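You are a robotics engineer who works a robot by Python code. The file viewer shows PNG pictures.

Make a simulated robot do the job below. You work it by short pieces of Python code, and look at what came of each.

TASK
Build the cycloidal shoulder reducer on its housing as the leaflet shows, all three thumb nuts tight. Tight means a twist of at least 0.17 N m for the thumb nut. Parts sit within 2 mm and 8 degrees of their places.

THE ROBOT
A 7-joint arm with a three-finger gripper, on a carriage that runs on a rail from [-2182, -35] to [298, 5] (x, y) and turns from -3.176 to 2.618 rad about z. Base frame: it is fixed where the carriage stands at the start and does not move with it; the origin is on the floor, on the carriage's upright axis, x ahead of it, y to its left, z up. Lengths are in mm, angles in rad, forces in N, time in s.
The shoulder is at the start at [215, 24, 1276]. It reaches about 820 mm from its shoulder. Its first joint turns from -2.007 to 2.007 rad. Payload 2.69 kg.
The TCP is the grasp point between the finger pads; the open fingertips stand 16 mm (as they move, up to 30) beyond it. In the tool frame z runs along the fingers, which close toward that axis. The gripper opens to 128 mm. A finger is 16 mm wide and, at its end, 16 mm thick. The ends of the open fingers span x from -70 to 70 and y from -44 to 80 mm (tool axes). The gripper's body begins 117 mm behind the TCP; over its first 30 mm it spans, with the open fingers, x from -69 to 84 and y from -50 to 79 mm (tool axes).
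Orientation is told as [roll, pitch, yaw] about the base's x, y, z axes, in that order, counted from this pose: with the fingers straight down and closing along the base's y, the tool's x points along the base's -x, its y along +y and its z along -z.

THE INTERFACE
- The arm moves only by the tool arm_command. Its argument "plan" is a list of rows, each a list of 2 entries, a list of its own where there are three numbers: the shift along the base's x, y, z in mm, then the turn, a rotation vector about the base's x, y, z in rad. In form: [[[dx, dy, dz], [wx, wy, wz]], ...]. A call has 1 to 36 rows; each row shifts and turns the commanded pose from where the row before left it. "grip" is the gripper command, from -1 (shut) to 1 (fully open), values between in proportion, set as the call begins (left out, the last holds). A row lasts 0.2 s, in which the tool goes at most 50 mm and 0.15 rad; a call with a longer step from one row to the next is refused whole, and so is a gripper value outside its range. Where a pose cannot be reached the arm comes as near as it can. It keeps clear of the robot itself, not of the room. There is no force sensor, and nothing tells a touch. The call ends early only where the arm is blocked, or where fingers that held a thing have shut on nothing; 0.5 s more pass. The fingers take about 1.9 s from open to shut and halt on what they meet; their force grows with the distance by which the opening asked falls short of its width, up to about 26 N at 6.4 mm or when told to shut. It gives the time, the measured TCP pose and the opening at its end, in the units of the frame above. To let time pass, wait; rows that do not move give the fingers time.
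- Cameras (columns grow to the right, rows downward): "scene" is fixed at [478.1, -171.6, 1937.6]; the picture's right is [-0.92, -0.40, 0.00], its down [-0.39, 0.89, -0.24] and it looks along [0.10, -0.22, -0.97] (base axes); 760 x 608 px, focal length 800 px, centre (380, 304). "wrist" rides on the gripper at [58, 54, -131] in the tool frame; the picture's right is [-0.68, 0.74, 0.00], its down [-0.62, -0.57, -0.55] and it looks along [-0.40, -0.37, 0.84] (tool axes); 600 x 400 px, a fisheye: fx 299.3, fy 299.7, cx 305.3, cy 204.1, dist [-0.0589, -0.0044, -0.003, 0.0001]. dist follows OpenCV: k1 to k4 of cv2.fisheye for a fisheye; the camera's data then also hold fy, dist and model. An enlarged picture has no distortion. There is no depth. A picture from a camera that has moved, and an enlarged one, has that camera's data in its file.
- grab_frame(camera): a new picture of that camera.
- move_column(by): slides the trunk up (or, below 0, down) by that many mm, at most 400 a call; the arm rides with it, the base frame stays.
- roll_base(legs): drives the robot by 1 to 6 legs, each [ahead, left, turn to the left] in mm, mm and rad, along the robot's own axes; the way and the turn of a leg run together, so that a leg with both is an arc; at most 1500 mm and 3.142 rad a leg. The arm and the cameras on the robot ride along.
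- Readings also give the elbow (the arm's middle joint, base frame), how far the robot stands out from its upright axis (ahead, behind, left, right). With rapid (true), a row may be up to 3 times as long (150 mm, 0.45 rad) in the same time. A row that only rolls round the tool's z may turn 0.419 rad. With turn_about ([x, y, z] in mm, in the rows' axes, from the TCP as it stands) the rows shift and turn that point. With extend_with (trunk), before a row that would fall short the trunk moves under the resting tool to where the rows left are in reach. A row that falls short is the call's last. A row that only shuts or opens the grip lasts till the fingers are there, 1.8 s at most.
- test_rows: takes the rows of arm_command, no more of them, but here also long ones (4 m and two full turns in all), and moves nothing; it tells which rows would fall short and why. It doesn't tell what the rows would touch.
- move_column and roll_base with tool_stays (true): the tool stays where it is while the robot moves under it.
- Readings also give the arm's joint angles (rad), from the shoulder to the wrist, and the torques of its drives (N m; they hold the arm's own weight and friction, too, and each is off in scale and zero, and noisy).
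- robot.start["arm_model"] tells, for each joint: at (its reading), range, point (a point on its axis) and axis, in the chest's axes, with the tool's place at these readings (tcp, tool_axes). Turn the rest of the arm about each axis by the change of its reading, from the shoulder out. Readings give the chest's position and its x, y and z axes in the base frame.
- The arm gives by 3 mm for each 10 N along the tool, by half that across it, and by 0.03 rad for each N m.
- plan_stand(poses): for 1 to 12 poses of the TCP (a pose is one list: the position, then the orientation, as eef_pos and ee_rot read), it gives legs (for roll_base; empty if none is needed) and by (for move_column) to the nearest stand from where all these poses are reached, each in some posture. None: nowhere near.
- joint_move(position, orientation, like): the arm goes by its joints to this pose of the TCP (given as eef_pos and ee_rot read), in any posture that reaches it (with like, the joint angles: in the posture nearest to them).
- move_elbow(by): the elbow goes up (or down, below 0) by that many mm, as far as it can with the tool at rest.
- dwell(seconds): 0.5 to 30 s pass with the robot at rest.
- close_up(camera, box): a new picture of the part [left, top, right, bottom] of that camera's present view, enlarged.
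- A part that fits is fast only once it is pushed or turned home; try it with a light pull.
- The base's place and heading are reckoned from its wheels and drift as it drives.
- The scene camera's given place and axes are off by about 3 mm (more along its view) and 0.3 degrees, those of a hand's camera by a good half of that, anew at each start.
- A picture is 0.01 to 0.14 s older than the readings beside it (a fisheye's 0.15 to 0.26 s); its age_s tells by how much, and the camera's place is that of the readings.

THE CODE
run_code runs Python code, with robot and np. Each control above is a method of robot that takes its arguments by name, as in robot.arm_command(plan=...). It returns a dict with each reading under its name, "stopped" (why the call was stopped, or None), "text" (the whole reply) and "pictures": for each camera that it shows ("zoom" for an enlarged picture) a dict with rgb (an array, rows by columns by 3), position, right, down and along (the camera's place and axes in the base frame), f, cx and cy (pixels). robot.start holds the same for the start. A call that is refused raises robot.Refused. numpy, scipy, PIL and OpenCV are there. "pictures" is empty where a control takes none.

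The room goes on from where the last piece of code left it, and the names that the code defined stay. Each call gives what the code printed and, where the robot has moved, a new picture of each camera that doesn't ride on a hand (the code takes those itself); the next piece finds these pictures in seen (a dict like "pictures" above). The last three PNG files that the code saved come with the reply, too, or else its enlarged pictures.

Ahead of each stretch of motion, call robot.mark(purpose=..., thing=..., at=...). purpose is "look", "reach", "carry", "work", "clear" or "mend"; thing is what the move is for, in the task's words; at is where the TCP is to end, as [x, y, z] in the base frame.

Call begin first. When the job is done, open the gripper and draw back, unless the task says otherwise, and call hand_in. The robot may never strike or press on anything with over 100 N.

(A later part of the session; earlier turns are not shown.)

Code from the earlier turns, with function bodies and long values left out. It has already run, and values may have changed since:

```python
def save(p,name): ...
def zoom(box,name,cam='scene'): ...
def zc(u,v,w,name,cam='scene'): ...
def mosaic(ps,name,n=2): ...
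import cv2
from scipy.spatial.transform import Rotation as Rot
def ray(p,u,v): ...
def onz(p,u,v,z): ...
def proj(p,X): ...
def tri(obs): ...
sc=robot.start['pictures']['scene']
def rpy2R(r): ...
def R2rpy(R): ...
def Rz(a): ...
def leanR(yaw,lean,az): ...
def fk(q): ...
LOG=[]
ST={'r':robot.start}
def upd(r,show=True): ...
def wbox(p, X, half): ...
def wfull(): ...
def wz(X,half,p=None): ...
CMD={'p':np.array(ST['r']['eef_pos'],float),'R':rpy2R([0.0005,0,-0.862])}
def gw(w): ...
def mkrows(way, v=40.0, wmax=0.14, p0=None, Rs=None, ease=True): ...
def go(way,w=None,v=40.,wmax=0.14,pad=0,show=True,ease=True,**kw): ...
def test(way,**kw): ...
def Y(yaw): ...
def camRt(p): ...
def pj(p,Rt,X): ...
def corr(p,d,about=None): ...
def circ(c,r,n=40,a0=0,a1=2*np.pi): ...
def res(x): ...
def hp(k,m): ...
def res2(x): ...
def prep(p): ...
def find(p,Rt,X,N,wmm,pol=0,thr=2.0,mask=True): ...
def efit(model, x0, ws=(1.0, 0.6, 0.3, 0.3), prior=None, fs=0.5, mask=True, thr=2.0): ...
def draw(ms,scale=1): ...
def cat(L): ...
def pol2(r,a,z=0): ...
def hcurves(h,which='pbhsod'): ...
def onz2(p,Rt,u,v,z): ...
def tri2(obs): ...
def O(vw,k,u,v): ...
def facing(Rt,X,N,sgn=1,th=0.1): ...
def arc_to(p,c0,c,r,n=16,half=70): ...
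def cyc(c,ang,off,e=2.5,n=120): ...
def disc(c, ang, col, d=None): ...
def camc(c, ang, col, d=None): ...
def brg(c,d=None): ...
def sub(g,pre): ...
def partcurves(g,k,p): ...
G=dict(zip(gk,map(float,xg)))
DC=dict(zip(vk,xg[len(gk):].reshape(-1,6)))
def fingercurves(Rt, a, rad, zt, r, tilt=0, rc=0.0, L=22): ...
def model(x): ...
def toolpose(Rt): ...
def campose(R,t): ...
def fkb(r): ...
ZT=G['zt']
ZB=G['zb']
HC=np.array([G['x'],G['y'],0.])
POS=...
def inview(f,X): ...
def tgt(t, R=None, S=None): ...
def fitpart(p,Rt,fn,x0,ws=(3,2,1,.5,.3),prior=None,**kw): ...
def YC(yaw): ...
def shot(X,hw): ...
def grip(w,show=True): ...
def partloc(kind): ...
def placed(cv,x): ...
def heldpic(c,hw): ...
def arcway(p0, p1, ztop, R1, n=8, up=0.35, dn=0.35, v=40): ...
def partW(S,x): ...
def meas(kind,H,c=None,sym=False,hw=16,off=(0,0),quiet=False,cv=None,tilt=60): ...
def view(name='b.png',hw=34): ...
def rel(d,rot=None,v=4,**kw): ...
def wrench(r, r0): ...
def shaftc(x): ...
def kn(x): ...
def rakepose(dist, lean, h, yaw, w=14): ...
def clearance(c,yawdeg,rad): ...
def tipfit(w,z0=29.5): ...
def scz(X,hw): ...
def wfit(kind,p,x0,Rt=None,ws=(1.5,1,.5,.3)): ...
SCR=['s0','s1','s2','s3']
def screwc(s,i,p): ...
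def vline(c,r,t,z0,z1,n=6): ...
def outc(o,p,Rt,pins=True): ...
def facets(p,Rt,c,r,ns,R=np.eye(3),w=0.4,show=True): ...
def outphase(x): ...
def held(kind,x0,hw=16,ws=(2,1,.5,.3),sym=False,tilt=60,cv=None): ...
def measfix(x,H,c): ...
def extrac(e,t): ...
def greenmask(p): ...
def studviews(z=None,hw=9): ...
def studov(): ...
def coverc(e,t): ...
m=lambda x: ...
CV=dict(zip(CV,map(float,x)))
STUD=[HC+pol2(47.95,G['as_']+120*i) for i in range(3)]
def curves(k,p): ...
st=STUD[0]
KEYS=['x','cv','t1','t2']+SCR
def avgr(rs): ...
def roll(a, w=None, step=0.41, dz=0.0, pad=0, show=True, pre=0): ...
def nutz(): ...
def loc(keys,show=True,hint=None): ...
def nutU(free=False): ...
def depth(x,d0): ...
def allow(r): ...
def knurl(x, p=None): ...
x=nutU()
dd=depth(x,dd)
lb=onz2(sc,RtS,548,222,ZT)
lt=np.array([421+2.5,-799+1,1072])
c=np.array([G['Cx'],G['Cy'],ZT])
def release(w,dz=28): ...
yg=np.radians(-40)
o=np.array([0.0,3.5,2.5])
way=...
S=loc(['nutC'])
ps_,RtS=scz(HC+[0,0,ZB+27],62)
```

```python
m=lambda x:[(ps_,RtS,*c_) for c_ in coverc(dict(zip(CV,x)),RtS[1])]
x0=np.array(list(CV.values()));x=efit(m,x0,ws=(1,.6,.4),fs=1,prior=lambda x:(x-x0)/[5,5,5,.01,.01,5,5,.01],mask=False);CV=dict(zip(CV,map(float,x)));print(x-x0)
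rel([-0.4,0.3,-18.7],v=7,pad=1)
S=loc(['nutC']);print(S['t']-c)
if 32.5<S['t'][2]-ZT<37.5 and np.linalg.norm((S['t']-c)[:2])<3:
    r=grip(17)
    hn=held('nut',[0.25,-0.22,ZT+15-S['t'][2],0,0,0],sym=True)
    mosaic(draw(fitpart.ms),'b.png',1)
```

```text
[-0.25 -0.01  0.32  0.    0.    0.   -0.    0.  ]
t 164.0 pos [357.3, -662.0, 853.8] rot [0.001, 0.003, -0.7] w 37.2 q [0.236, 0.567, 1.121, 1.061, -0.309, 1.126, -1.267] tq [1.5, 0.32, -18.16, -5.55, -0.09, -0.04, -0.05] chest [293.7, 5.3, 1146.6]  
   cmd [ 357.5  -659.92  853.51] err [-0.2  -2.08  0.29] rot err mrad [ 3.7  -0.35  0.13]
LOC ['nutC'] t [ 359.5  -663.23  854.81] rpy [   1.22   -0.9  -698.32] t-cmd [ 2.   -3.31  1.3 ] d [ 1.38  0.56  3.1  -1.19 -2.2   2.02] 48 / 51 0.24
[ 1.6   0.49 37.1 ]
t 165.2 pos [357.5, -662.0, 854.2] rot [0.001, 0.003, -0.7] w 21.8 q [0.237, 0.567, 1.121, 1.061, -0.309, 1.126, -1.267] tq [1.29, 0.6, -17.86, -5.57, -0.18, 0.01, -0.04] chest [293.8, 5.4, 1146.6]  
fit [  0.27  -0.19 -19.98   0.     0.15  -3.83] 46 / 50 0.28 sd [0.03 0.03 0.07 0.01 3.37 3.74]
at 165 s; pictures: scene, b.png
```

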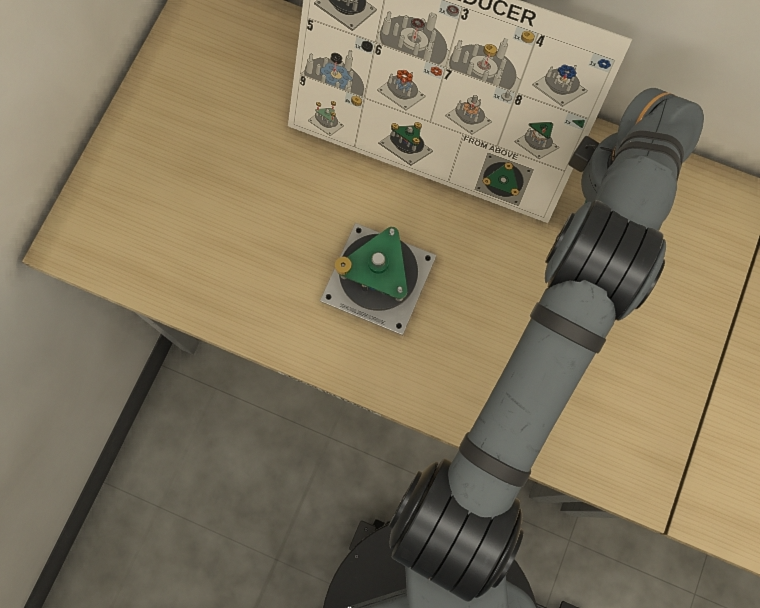

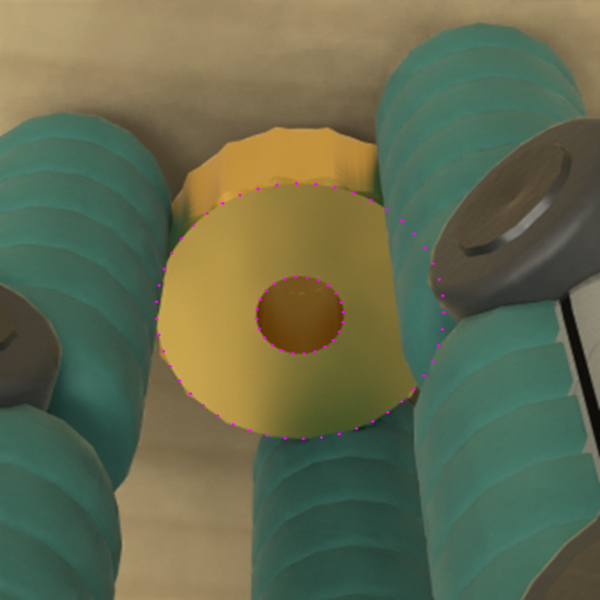

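```python
yaw=np.radians(65);st=STUD[2];ct=st-Rz(yaw)@[0.25,-0.2,0]
robot.mark(purpose='carry',thing='thumb nut',at=[float(st[0]),float(st[1]),930.0])
OFF=np.array([-0.4,3.0,1.2])
way=[([358,-656,886],None),([366,-620,935],YC(-0.62)),([430,-565,965],YC(-0.15)),([598,-513,968],YC(yaw-0.06)),(ct+[0,0,960]+OFF,YC(yaw),20),(ct+[0,0,946]+OFF,None,6)]
test(way)
r=go(way,v=38,pad=1)
KEYS=['x','cv','t1']+SCR;hN=[0.26,-0.19,-20.0,0,0,0]
b,R=meas('nut',15,c=st,sym=True,tilt=10);save(ST['S']['f'],'a.png');mosaic(draw(ST['S']['ms'])[:2]+draw(fitpart.ms),'b.png',3)
```

```text
every row is in reach
t 169.3 pos [612.6, -510.4, 946.7] rot [0.005, -0.002, 1.127] w 21.8 q [-0.101, 0.38, 0.644, 1.644, -0.269, 0.998, -2.532] tq [0.79, 1.45, -15.05, -4.92, -0.21, -0.15, 0.02] chest [293.9, 5.3, 1146.2]  
   cmd [ 612.5  -509.95  947.2 ] err [ 0.1  -0.45 -0.5 ] rot err mrad [ 4.94  1.66 -5.46]
LOC ['x', 'cv', 't1', 's0', 's1', 's2', 's3'] t [ 613.23 -512.29  947.17] rpy [   3.9    -2.35 1129.62] t-cmd [ 0.72 -2.34 -0.03] d [ 0.08 -3.66  2.41  2.43  0.13  0.95] 126 / 147 0.32
fit [  0.25  -0.2  -20.06   0.     1.18  -2.85] 45 / 49 0.3 sd [0.03 0.03 0.07 0.01 3.15 3.64]
PART bottom-target xy [0.24 0.84] z 912.11 ang 64.72 tilt [ 2.37 -6.87]
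at 169 s; pictures: scene, a.png, b.png
```

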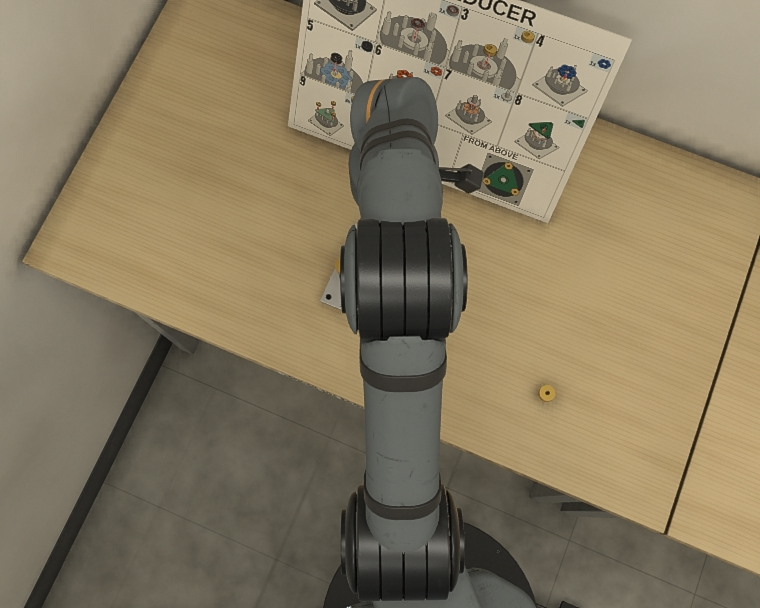

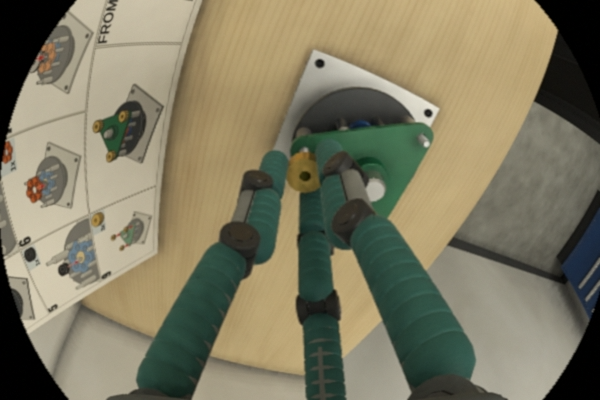

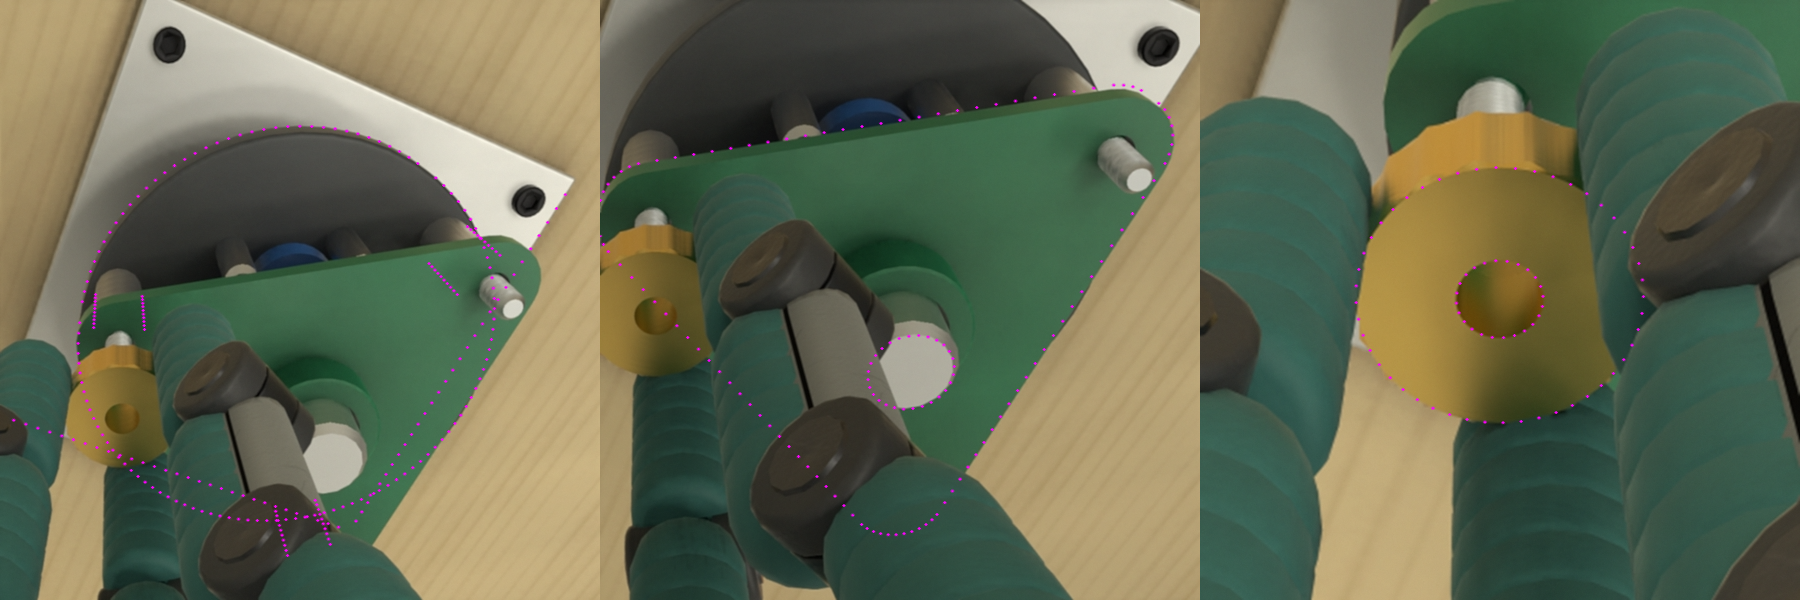

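```python
CV=dict(zip(CV,map(float,x0)))
rf=[LOG[-1]]
r=rel([-0.2,-0.6,-6.3],v=3.3,pad=1);rf.append(LOG[-1])
b,R=measfix(hN,15,st);mosaic(draw(ST['S']['ms'])[:3],'b.png',3)
```

```text
t 170.0 pos [613.2, -512.0, 940.8] rot [0.005, -0.002, 1.127] w 21.8 q [-0.103, 0.38, 0.66, 1.646, -0.264, 0.979, -2.525] tq [0.89, 0.53, -15.03, -5.28, -0.12, -0.09, 0.03] chest [293.9, 5.2, 1146.2]  
   cmd [ 612.3  -510.55  940.9 ] err [ 0.9  -1.45 -0.1 ] rot err mrad [ 4.94  1.66 -5.46]
LOC ['x', 'cv', 't1', 's0', 's1', 's2', 's3'] t [ 613.21 -512.23  941.19] rpy [   4.86   -3.66 1128.67] t-cmd [ 0.91 -1.69  0.29] d [-1.53 -2.85  2.11  3.53 -1.    0.97] 124 / 152 0.34
PART bottom-target xy [0.2  0.91] z 906.19 ang 64.67 tilt [ 2.83 -5.39]
at 170 s; pictures: scene, b.png
```

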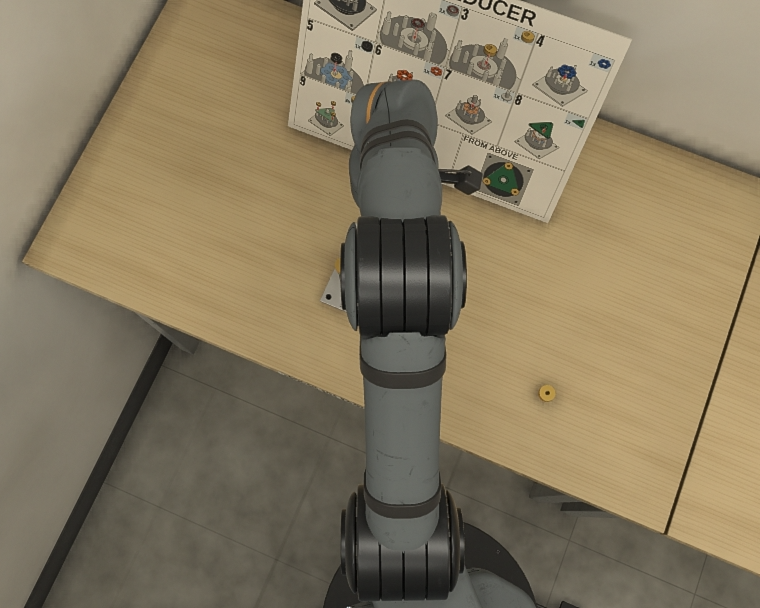

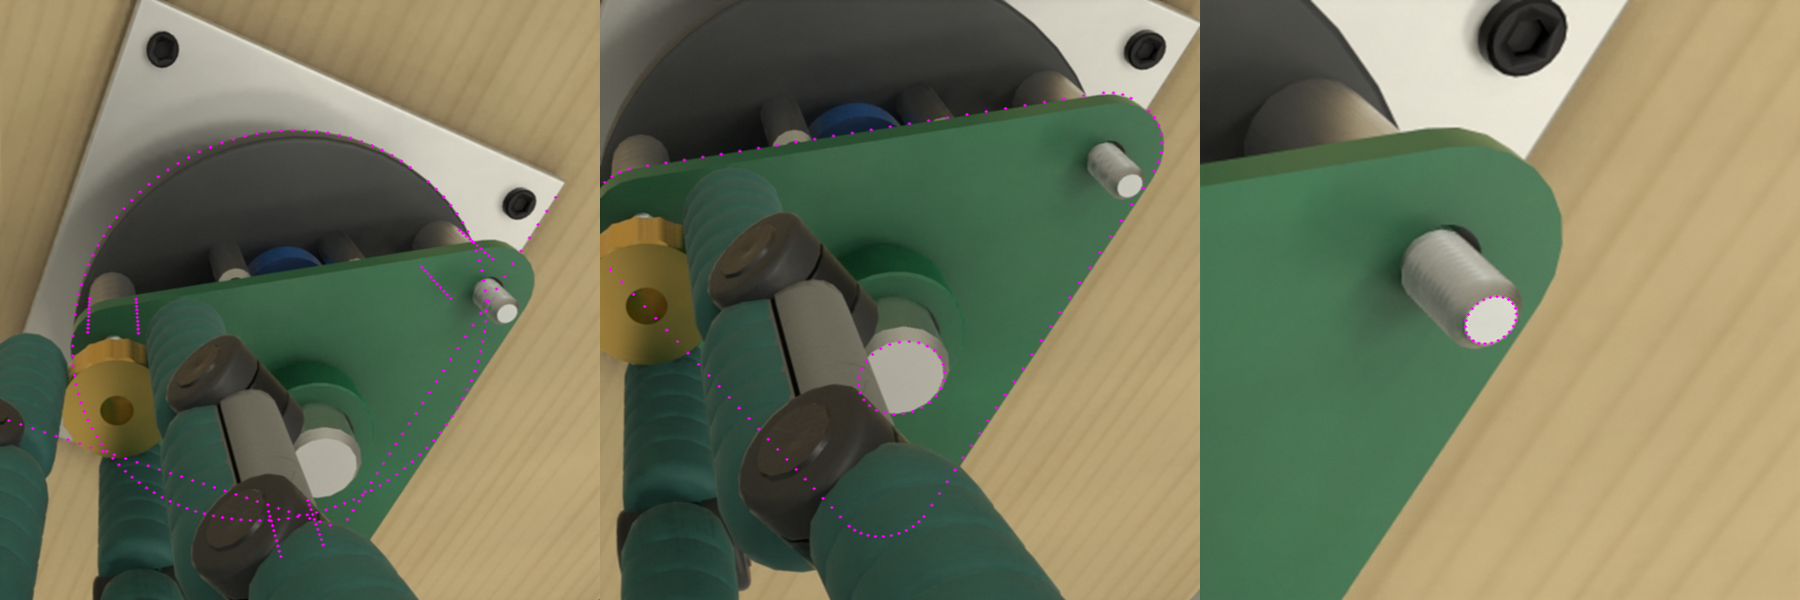

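```python
rfree=avgr(rf)
r=go([(CMD['p']+[-0.1,-0.55,-0.8],None,1.0),(CMD['p']+[-0.1,-0.55,-4.5],None,1.5)],pad=1)
F=wrench(r,rfree);print(F)
b,R=measfix(hN,15,st);hn=held('nut',hN,sym=True)
if b[2]<902.8 and F[2]<5 and abs(hn[2]-hN[2])<0.5:
    r=rel([0,0,894.0-b[2]],v=2,pad=1);print(wrench(r,rfree))
    b,R=measfix(hN,15,st);x=nutU();ST['held']=x;dd=depth(x,5.8)
    mosaic(draw(ST['S']['ms'])[1:2]+draw(depth.ms),'b.png',2);print(allow(r))
```

```text
t 171.3 pos [612.4, -512.0, 938.1] rot [0.006, -0.003, 1.125] w 21.8 q [-0.099, 0.38, 0.672, 1.641, -0.26, 0.972, -2.525] tq [1.39, 0.66, -14.88, -6.3, -0.32, -0.62, -0.01] chest [293.7, 5.8, 1146.2]  
   cmd [ 612.2 -511.1  936.4] err [ 0.2 -0.9  1.7] rot err mrad [ 6.27  2.14 -7.46]
[-0.37  1.97  0.24]
LOC ['x', 'cv', 't1', 's0', 's1', 's2', 's3'] t [ 613.15 -513.88  935.78] rpy [   6.1    -4.76 1128.6 ] t-cmd [ 0.94 -2.79 -0.62] d [ 0.19 -2.1  -0.2   2.47 -0.03  0.21] 125 / 158 0.38
PART bottom-target xy [ 0.12 -0.68] z 900.78 ang 64.66 tilt [ 3.47 -6.91]
fit [  0.26  -0.2  -20.08   0.    -0.56  -1.54] 45 / 49 0.23 sd [0.03 0.03 0.08 0.01 3.35 3.95]
t 172.6 pos [611.7, -512.7, 932.1] rot [0.006, -0.003, 1.125] w 21.8 q [-0.103, 0.382, 0.682, 1.648, -0.257, 0.955, -2.519] tq [1.12, 0.42, -14.0, -5.65, -0.14, -0.94, -0.03] chest [292.5, 5.7, 1145.5]  
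   cmd [ 612.2  -511.1   929.62] err [-0.5  -1.6   2.48] rot err mrad [ 6.27  2.14 -7.46]
[-1.53  2.81  4.55]
LOC ['x', 'cv', 't1', 's0', 's1', 's2', 's3'] t [ 613.1  -513.15  930.19] rpy [   5.54   -4.05 1127.65] t-cmd [ 0.89 -2.06  0.58] d [-0.01 -3.08  0.62  2.17 -0.63  0.85] 129 / 163 0.32
PART bottom-target xy [0.08 0.02] z 895.2 ang 64.61 tilt [ 3.27 -6.03]
nut in hand [  0.25  -0.13 -20.21] stud tip below nut top 5.84 -> gap 3.27 60
[5.76, -0.524]
at 173 s; pictures: scene, b.png
```

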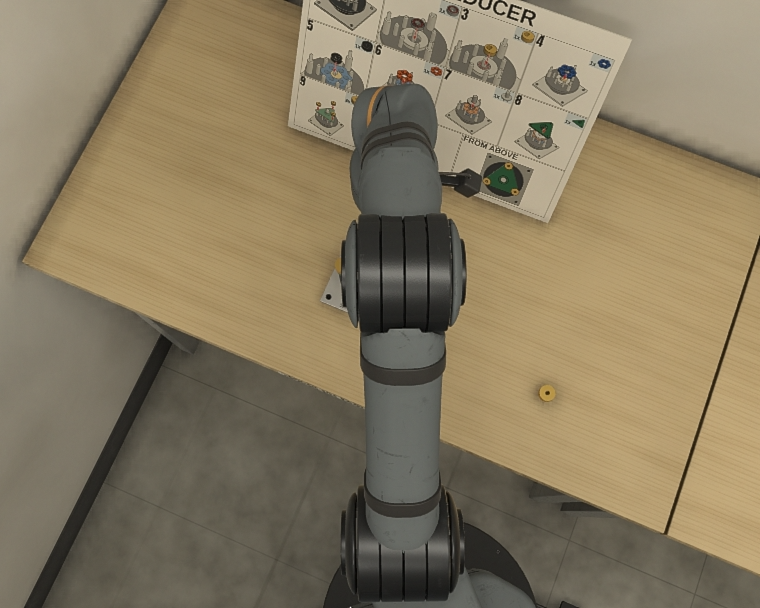

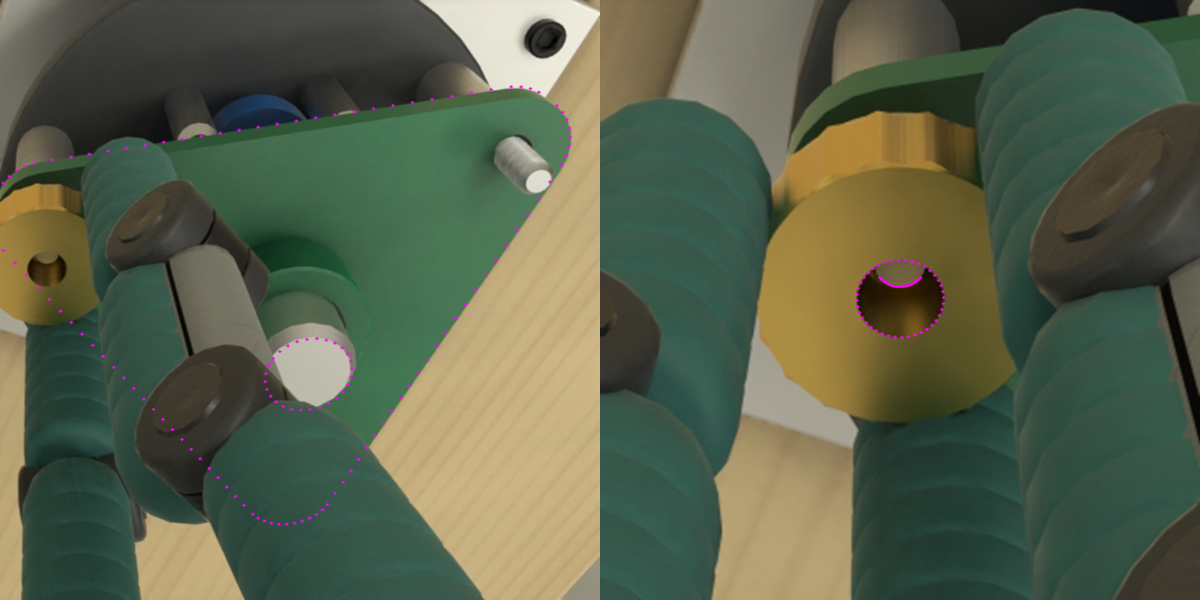

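```python
robot.mark(purpose='work',thing='thumb nut',at=[float(st[0]),float(st[1]),927.0])
def stroke(a,w=None,shift=None,slow=0.):
    z=CMD['R'][:,2].copy();n=max(1,int(np.ceil(abs(a)/0.41)));rows=[]
    if w is not None: rows.append([[0,0,0],[0,0,0]])
    if shift is not None:
        rows.append([[float(v) for v in shift],[float(v) for v in z*0.14*np.sign(a)]]);CMD['p']=CMD['p']+shift;a1=a-0.14*np.sign(a)
    else: a1=a
    n=max(1,int(np.ceil(abs(a1)/0.41)));rows+=[[[0,0,0],[float(v) for v in z*a1/n]]]*n
    if slow: k=int(np.ceil(slow/0.13));rows+=[[[0,0,0],[float(v) for v in z*slow/k]]]*k
    r=robot.arm_command(plan=rows,**({} if w is None else dict(grip=gw(w))));CMD['R']=Rot.from_rotvec(z*(a+slow)).as_matrix()@CMD['R']
    upd(r);LOG[-1]['cmd']=(CMD['p'].copy(),CMD['R'].copy())
    print('   err',np.array(r['eef_pos'])-CMD['p'],'rot err mrad',1000*Rot.from_matrix(rpy2R(r['ee_rot'])@CMD['R'].T).as_rotvec(),'F',wrench(r,rfree),allow(r))
    if r['stopped']: print(r['text']);raise RuntimeError('stopped')
    return r
def check(d0):
    x=nutU();ST['held']=x;return depth(x,d0)
ims=[];ok=True
for i in range(3):
    if i==0: stroke(5.0,shift=np.array([0,0.4,-0.8]))
    else:
        stroke(-5.0,w=30);stroke(5.0,w=17.5,shift=np.array([0,0,-0.7]))
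    d1=check(dd-0.8);ims+=draw(depth.ms)
    if abs(dd-d1-0.8)>0.25: dd=d1;ok=False;break
    dd=d1
mosaic(ims,'b.png',3);print(ok,dd)
```

```text
t 175.7 pos [611.2, -512.4, 930.9] rot [0.001, 0.005, 2.416] w 21.8 q [-0.656, 1.086, 0.86, 1.276, -0.321, 1.175, 2.251] tq [1.18, 0.82, -15.56, -5.04, -0.25, -0.21, -0.03] chest [292.7, 5.2, 1145.6]  
   err [-1.   -1.7   2.08] rot err mrad [-3.07 -5.08  0.35] F [ 0.22  0.28 -0.38] [0.873, -5.585]
nut in hand [  0.19  -0.16 -19.98] stud tip below nut top 5.07 -> gap 2.5 60
t 179.3 pos [613.0, -514.2, 931.1] rot [0.0, 0.008, 1.132] w 30.5 q [-0.086, 0.358, 0.674, 1.667, -0.255, 0.93, -2.505] tq [0.94, 0.39, -14.33, -4.52, -0.25, -0.04, -0.04] chest [292.7, 5.9, 1145.1]  
   err [ 0.8  -3.5   2.28] rot err mrad [-6.25  1.4  -0.46] F [ 0.23 -0.27  1.81] [5.76, -0.524]
t 182.9 pos [612.1, -513.4, 928.6] rot [0.004, -0.002, 2.416] w 22.3 q [-0.653, 1.08, 0.869, 1.269, -0.326, 1.18, 2.258] tq [1.25, 0.66, -16.05, -6.26, -0.38, -0.8, 0.02] chest [293.4, 5.8, 1145.6]  
   err [-0.1  -2.7   0.48] rot err mrad [-0.67  2.15  0.35] F [-0.24  2.51 -0.82] [0.873, -5.585]
nut in hand [  0.24  -0.18 -18.79] stud tip below nut top 4.28 -> gap 1.71 60
t 186.6 pos [613.1, -514.0, 929.0] rot [0.0, 0.002, 1.141] w 29.7 q [-0.093, 0.372, 0.682, 1.665, -0.246, 0.925, -2.525] tq [0.89, 0.71, -14.68, -4.76, -0.14, -0.11, -0.04] chest [293.7, 4.2, 1146.8]  
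   err [ 0.9  -3.3   0.88] rot err mrad [-0.81 -1.16  8.54] F [-0.11 -0.08  1.2 ] [5.76, -0.524]
t 190.2 pos [611.8, -512.3, 926.7] rot [-0.001, 0.002, 2.414] w 22.4 q [-0.653, 1.086, 0.869, 1.272, -0.318, 1.175, 2.248] tq [2.38, 1.1, -18.48, -7.44, -0.66, -1.0, 0.02] chest [293.8, 5.1, 1145.7]  
   err [-0.4  -1.6  -0.72] rot err mrad [ 0.41 -4.16 -1.65] F [ 0.86  3.26 -5.74] [0.873, -5.585]
nut in hand [  0.1   -0.3  -17.93] stud tip below nut top 3.47 -> gap 0.9 59
True 3.474719406977594
at 190 s; pictures: scene, b.png
```

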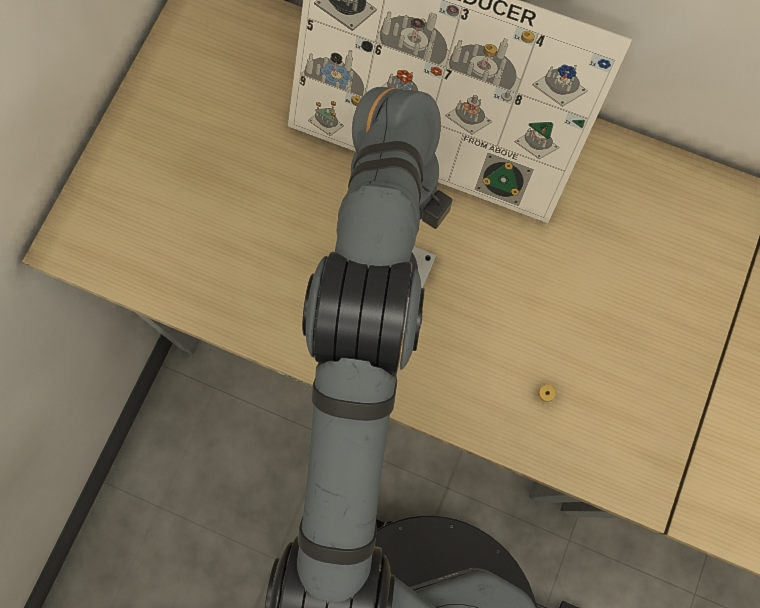

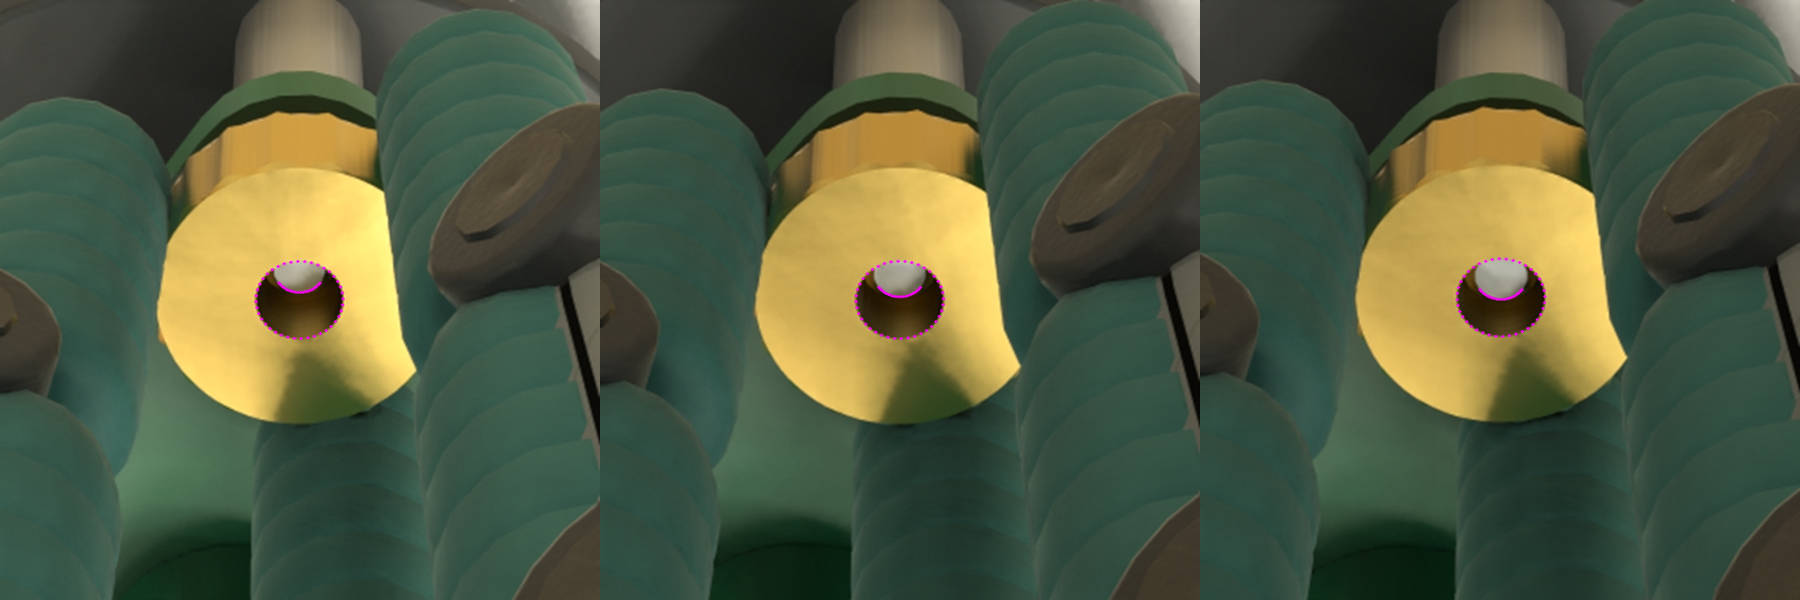

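```python
stroke(-4.7,w=30)
r=stroke(3.8,w=14.5,shift=np.array([0,0.5,-0.6]),slow=0.65)
dd=check(2.85);knurl(ST['held']);mosaic(draw(depth.ms),'b.png',1)
```

```text
t 193.5 pos [612.5, -514.0, 927.1] rot [0.004, 0.005, 0.839] w 30.1 q [-0.15, 0.445, 0.698, 1.634, -0.26, 0.949, -2.243] tq [1.2, 0.3, -14.75, -5.59, -0.28, 0.02, 0.03] chest [293.4, 4.8, 1145.3]  
   err [ 0.3  -3.3  -0.32] rot err mrad [-0.02  4.32  6.52] F [ 0.36 -0.29 -1.08] [5.585, -0.873]
t 197.6 pos [612.0, -512.5, 926.8] rot [0.0, -0.002, 2.677] w 22.2 q [-0.635, 1.059, 0.859, 1.295, -0.321, 1.159, 2.005] tq [1.42, 1.41, -16.87, -5.98, 0.03, -0.04, 0.35] chest [293.6, 4.9, 1145.8]  
   err [-0.2  -2.3  -0.02] rot err mrad [ 1.92 -0.21 11.35] F [-0.13 -0.19 -4.2 ] [1.047, -5.236]
nut in hand [  0.28  -0.13 -18.69] stud tip below nut top 2.87 -> gap 0.3 58
knurl [(0.109, 18, 9.4), (0.071, 16, -6.9)]
at 198 s; pictures: scene, b.png
```

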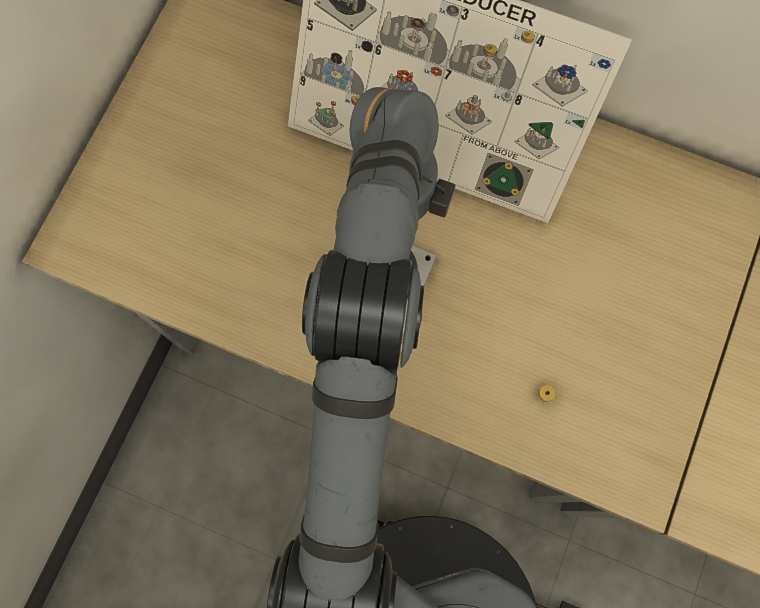

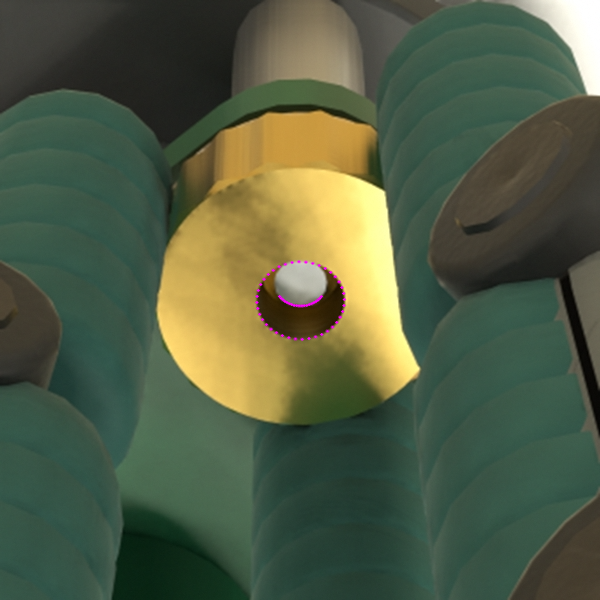

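```python
robot.mark(purpose='clear',thing='thumb nut',at=[float(st[0]),float(st[1]),955.0])
release(31)
c=np.array([G['Bx'],G['By'],ZT]);yg=np.radians(-55)
ps_,RtS=scz(c+[0,0,15],25);xn=fitpart(ps_,RtS,lambda x:placed(partloc('nut'),np.r_[x[0],x[1],ZT+15,0,0,0]),c[:2]);print(xn-c[:2])
robot.mark(purpose='reach',thing='thumb nut',at=[float(c[0]),float(c[1]),ZT+35])
o=np.array([0.0,3.5,2.5])
way=[([603,-507,974],YC(-3.55),25),([500,-465,976],YC(-2.5)),([380,-420,955],YC(-1.35)),([332,-403,925],YC(yg)),(c+[0,0,80]+o,None,28),(c+[0,0,52]+o,None,10)]
test(way+[(c+[0,0,34]+o,None)])
r=go(way,w=38,v=42,pad=1)
S=loc(['nutB']);print(S['t']-c)
ps_,RtS=scz(HC+[0,0,ZB+27],62)
save(S['f'],'a.png');mosaic(draw(S['ms'])[:1]+[cv2.resize(ps_['rgb'],(750,600))],'b.png',2)
```

```text
t 198.9 pos [612.5, -513.3, 955.9] rot [0.004, -0.001, 2.667] w 31.4 q [-0.609, 1.028, 0.803, 1.283, -0.347, 1.243, 1.997] tq [1.81, 0.25, -16.02, -5.92, -0.28, 0.04, 0.04] chest [293.4, 4.7, 1145.8]  
fit [ 329.02 -405.43] 70 / 71 0.24 sd [0.01 0.01]
[ 0.01 -0.01]
every row is in reach
t 204.4 pos [327.4, -403.8, 872.1] rot [-0.001, 0.005, -0.962] w 38.3 q [-0.44, 1.6, 0.67, 2.046, -0.138, 0.496, -1.176] tq [1.13, 0.89, -13.02, -2.95, -0.15, -0.11, -0.04] chest [293.2, 5.0, 1145.9]  
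   cmd [ 329.02 -401.92  872.21] err [-1.62 -1.88 -0.11] rot err mrad [ 4.53  1.68 -0.07]
LOC ['nutB'] t [ 329.4  -405.46  870.  ] rpy [   0.97    4.11 -957.22] t-cmd [ 0.38 -3.54 -2.21] d [-0.06 -0.76 -0.33 -0.5  -0.95  1.45] 50 / 53 0.17
[ 0.38 -0.04 52.29]
at 204 s; pictures: scene, a.png, b.png
```

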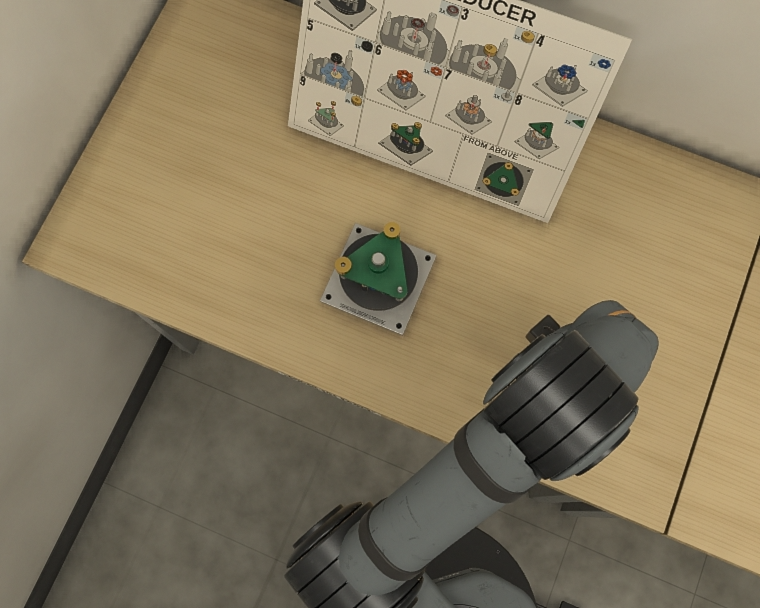

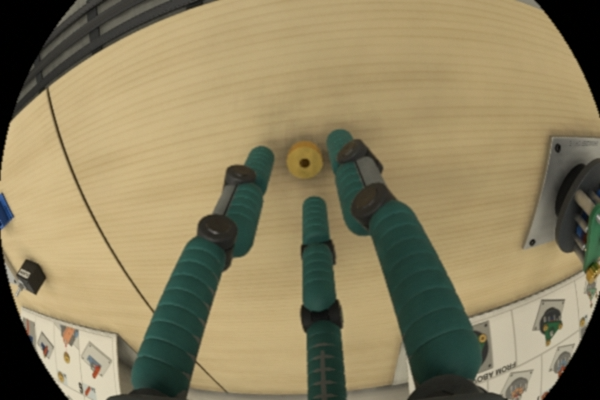

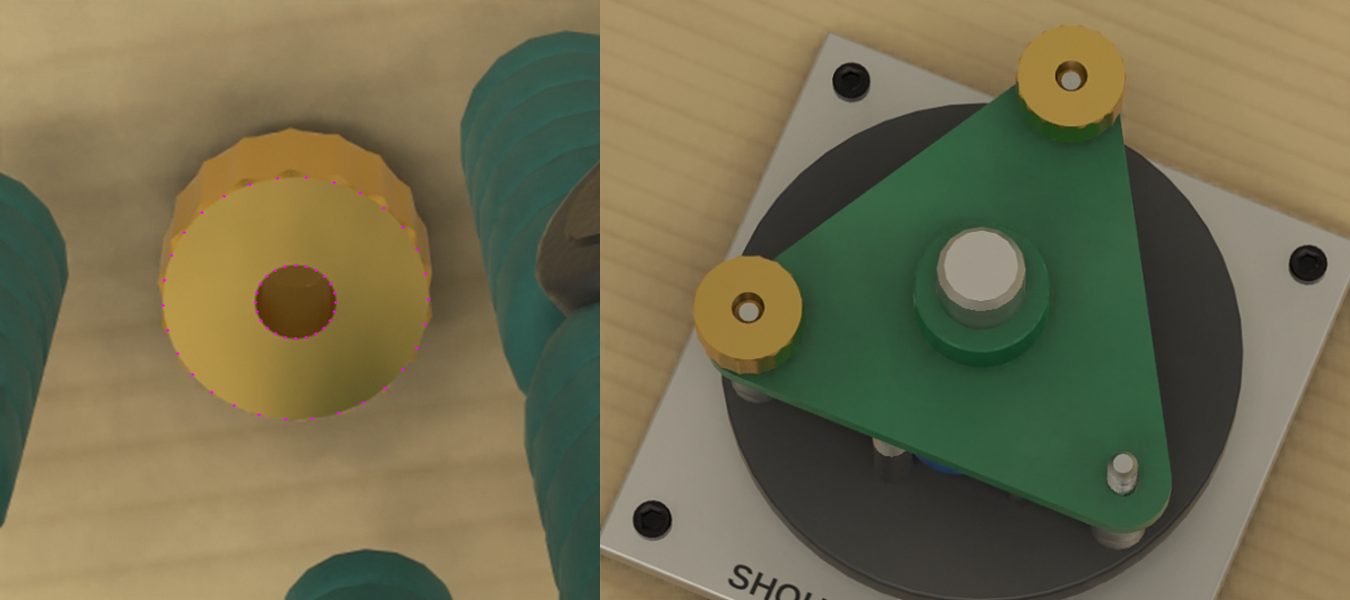

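```python
rel([-0.3,0.3,-17.3],v=7,pad=1)
S=loc(['nutB']);print(S['t']-c)
assert 32.5<S['t'][2]-ZT<37.5 and np.linalg.norm((S['t']-c)[:2])<3
r=grip(17)
hn=held('nut',[0.25,-0.22,ZT+15-S['t'][2],0,0,0],sym=True)
assert 21<r['grip_width']<23.5 and abs(hn[4:]).max()<20
yaw=np.radians(62);st=STUD[1];ct=st-Rz(yaw)@[0.25,-0.2,0];hN=[0.26,-0.19,float(hn[2]),0,0,0]
robot.mark(purpose='carry',thing='thumb nut',at=[float(st[0]),float(st[1]),930.0])
OFF=np.array([-0.5,2.7,1.0]);zh=911+15-hN[2]
way=[([331,-402,886],None),([365,-408,940],YC(-0.7)),([450,-422,968],YC(0.1)),([556,-437,968],YC(yaw-0.06)),(ct+[0,0,zh+14]+OFF,YC(yaw),20),(ct+[0,0,zh]+OFF,None,6)]
test(way)
r=go(way,v=38,pad=1)
for i in (0,2): POS['n%d'%i]=(STUD[i]+[0,0,CV['z']+15],15)
_cur=curves
def curves(k,p):
    if k in('n0','n1','n2'):
        c_=STUD[int(k[1])]+[0,0,CV['z']+15.05];return [(*circ(c_,G['nrh'],24),1),(*circ(c_,G['nr'],30),0)]
    return _cur(k,p)
KEYS=['x','n0','n2']+SCR
b,R=meas('nut',15,c=st,sym=True,tilt=10);save(ST['S']['f'],'a.png');mosaic(draw(ST['S']['ms'])[:3]+draw(fitpart.ms),'b.png',2)
```

```text
t 205.5 pos [328.6, -403.2, 855.7] rot [0.001, 0.005, -0.962] w 38.3 q [-0.445, 1.607, 0.721, 2.042, -0.126, 0.442, -1.161] tq [0.74, 1.4, -13.41, -2.99, -0.13, -0.08, -0.03] chest [293.3, 5.0, 1145.9]  
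   cmd [ 328.72 -401.62  854.91] err [-0.12 -1.58  0.79] rot err mrad [ 5.67  0.04 -0.08]
LOC ['nutB'] t [ 329.99 -405.16  855.55] rpy [   1.65    5.18 -956.76] t-cmd [ 1.27 -3.55  0.64] d [ 0.9  -0.93  2.42 -1.99 -2.44  1.76] 49 / 53 0.16
[ 0.97  0.25 37.84]
Traceback (most recent call last):
  File "code111", line 4, in <module>
    assert 32.5<S['t'][2]-ZT<37.5 and np.linalg.norm((S['t']-c)[:2])<3
           ^^^^^^^^^^^^^^^^^^^^^^^^^^^^^^^^^^^^^^^^^^^^^^^^^^^^^^^^^^^
AssertionError
at 206 s; pictures: scene, 1163_zoom.png
```

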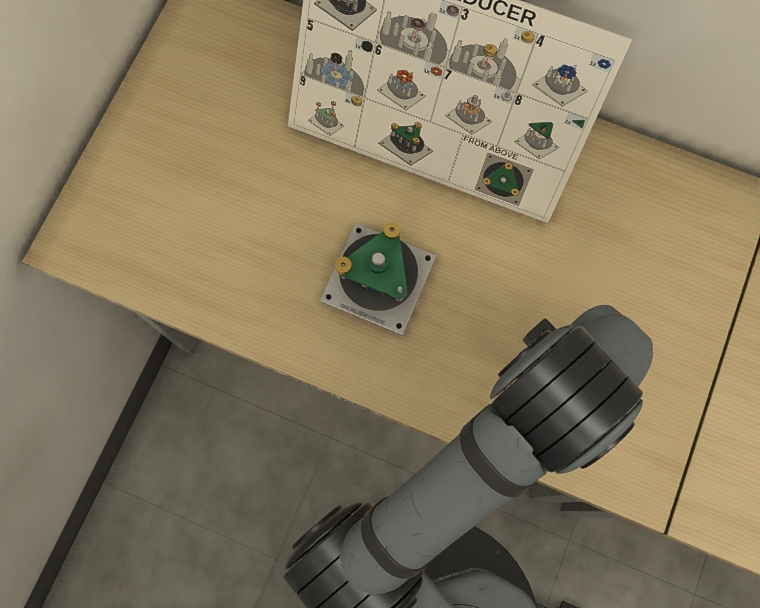

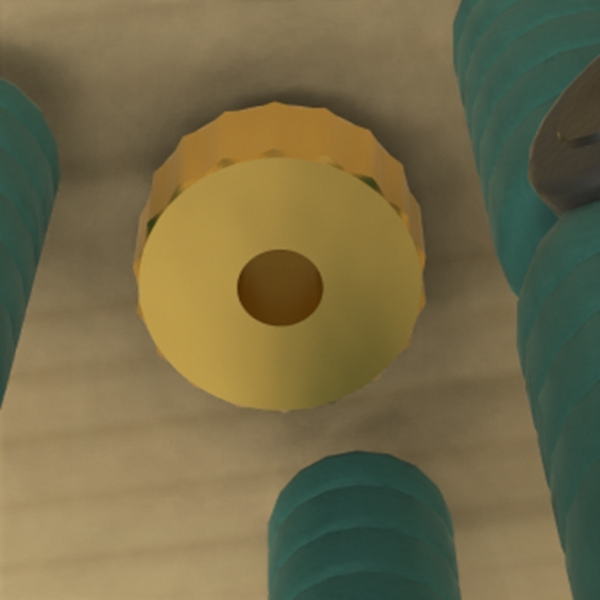

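```python
r=grip(17)
hn=held('nut',[0.25,-0.22,-21,0,0,0],sym=True)
assert 21<r['grip_width']<23.5 and abs(hn[4:]).max()<20
yaw=np.radians(62);st=STUD[1];ct=st-Rz(yaw)@[0.25,-0.2,0];hN=[0.26,-0.19,float(hn[2]),0,0,0]
robot.mark(purpose='carry',thing='thumb nut',at=[float(st[0]),float(st[1]),930.0])
OFF=np.array([-0.5,2.7,1.0]);zh=911+15-hN[2]
way=[([331,-402,886],None),([365,-408,940],YC(-0.7)),([450,-422,968],YC(0.1)),([556,-437,968],YC(yaw-0.06)),(ct+[0,0,zh+14]+OFF,YC(yaw),20),(ct+[0,0,zh]+OFF,None,6)]
test(way)
r=go(way,v=38,pad=1)
for i in (0,1,2): POS['n%d'%i]=(STUD[i]+[0,0,CV['z']+15],15)
_cur=curves
def curves(k,p):
    if k in('n0','n1','n2'):
        c_=STUD[int(k[1])]+[0,0,CV['z']+15.05];return [(*circ(c_,G['nrh'],24),1),(*circ(c_,G['nr'],30),0)]
    return _cur(k,p)
KEYS=['x','n0','n2']+SCR
b,R=meas('nut',15,c=st,sym=True,tilt=10);save(ST['S']['f'],'a.png');mosaic(draw(ST['S']['ms'])[:3]+draw(fitpart.ms),'b.png',2)
```

```text
t 206.8 pos [328.5, -403.3, 855.8] rot [0.001, 0.005, -0.962] w 21.9 q [-0.447, 1.607, 0.719, 2.042, -0.126, 0.442, -1.161] tq [1.28, 0.35, -13.15, -3.14, -0.14, -0.01, -0.02] chest [293.2, 5.0, 1145.9]  
fit [  0.27  -0.18 -21.18   0.    -7.13  -0.94] 47 / 51 0.27 sd [0.03 0.03 0.08 0.01 3.32 3.39]
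every row is in reach
t 211.2 pos [569.4, -441.1, 950.1] rot [0.004, 0.005, 1.079] w 21.9 q [-0.515, 0.969, 0.524, 1.873, -0.236, 0.866, -2.616] tq [0.95, 0.54, -13.5, -4.59, -0.14, -0.11, 0.01] chest [293.0, 5.0, 1146.0]  
   cmd [ 569.57 -439.07  948.18] err [-0.17 -2.03  1.92] rot err mrad [-1.52  3.88 -1.11]
LOC ['x', 'n0', 'n2', 's0', 's1', 's2', 's3'] t [ 570.44 -442.05  948.41] rpy [   3.08    3.61 1083.67] t-cmd [ 0.86 -2.98  0.23] d [ 0.02 -2.52  1.16  2.66 -2.26  0.82] 170 / 181 0.2
fit [  0.25  -0.18 -21.17  -0.    -6.76   0.05] 47 / 50 0.27 sd [0.03 0.03 0.07 0.01 3.14 3.38]
PART bottom-target xy [ 0.28 -0.38] z 912.24 ang 62.09 tilt [-1.54  4.96]
at 211 s; pictures: scene, a.png, b.png
```

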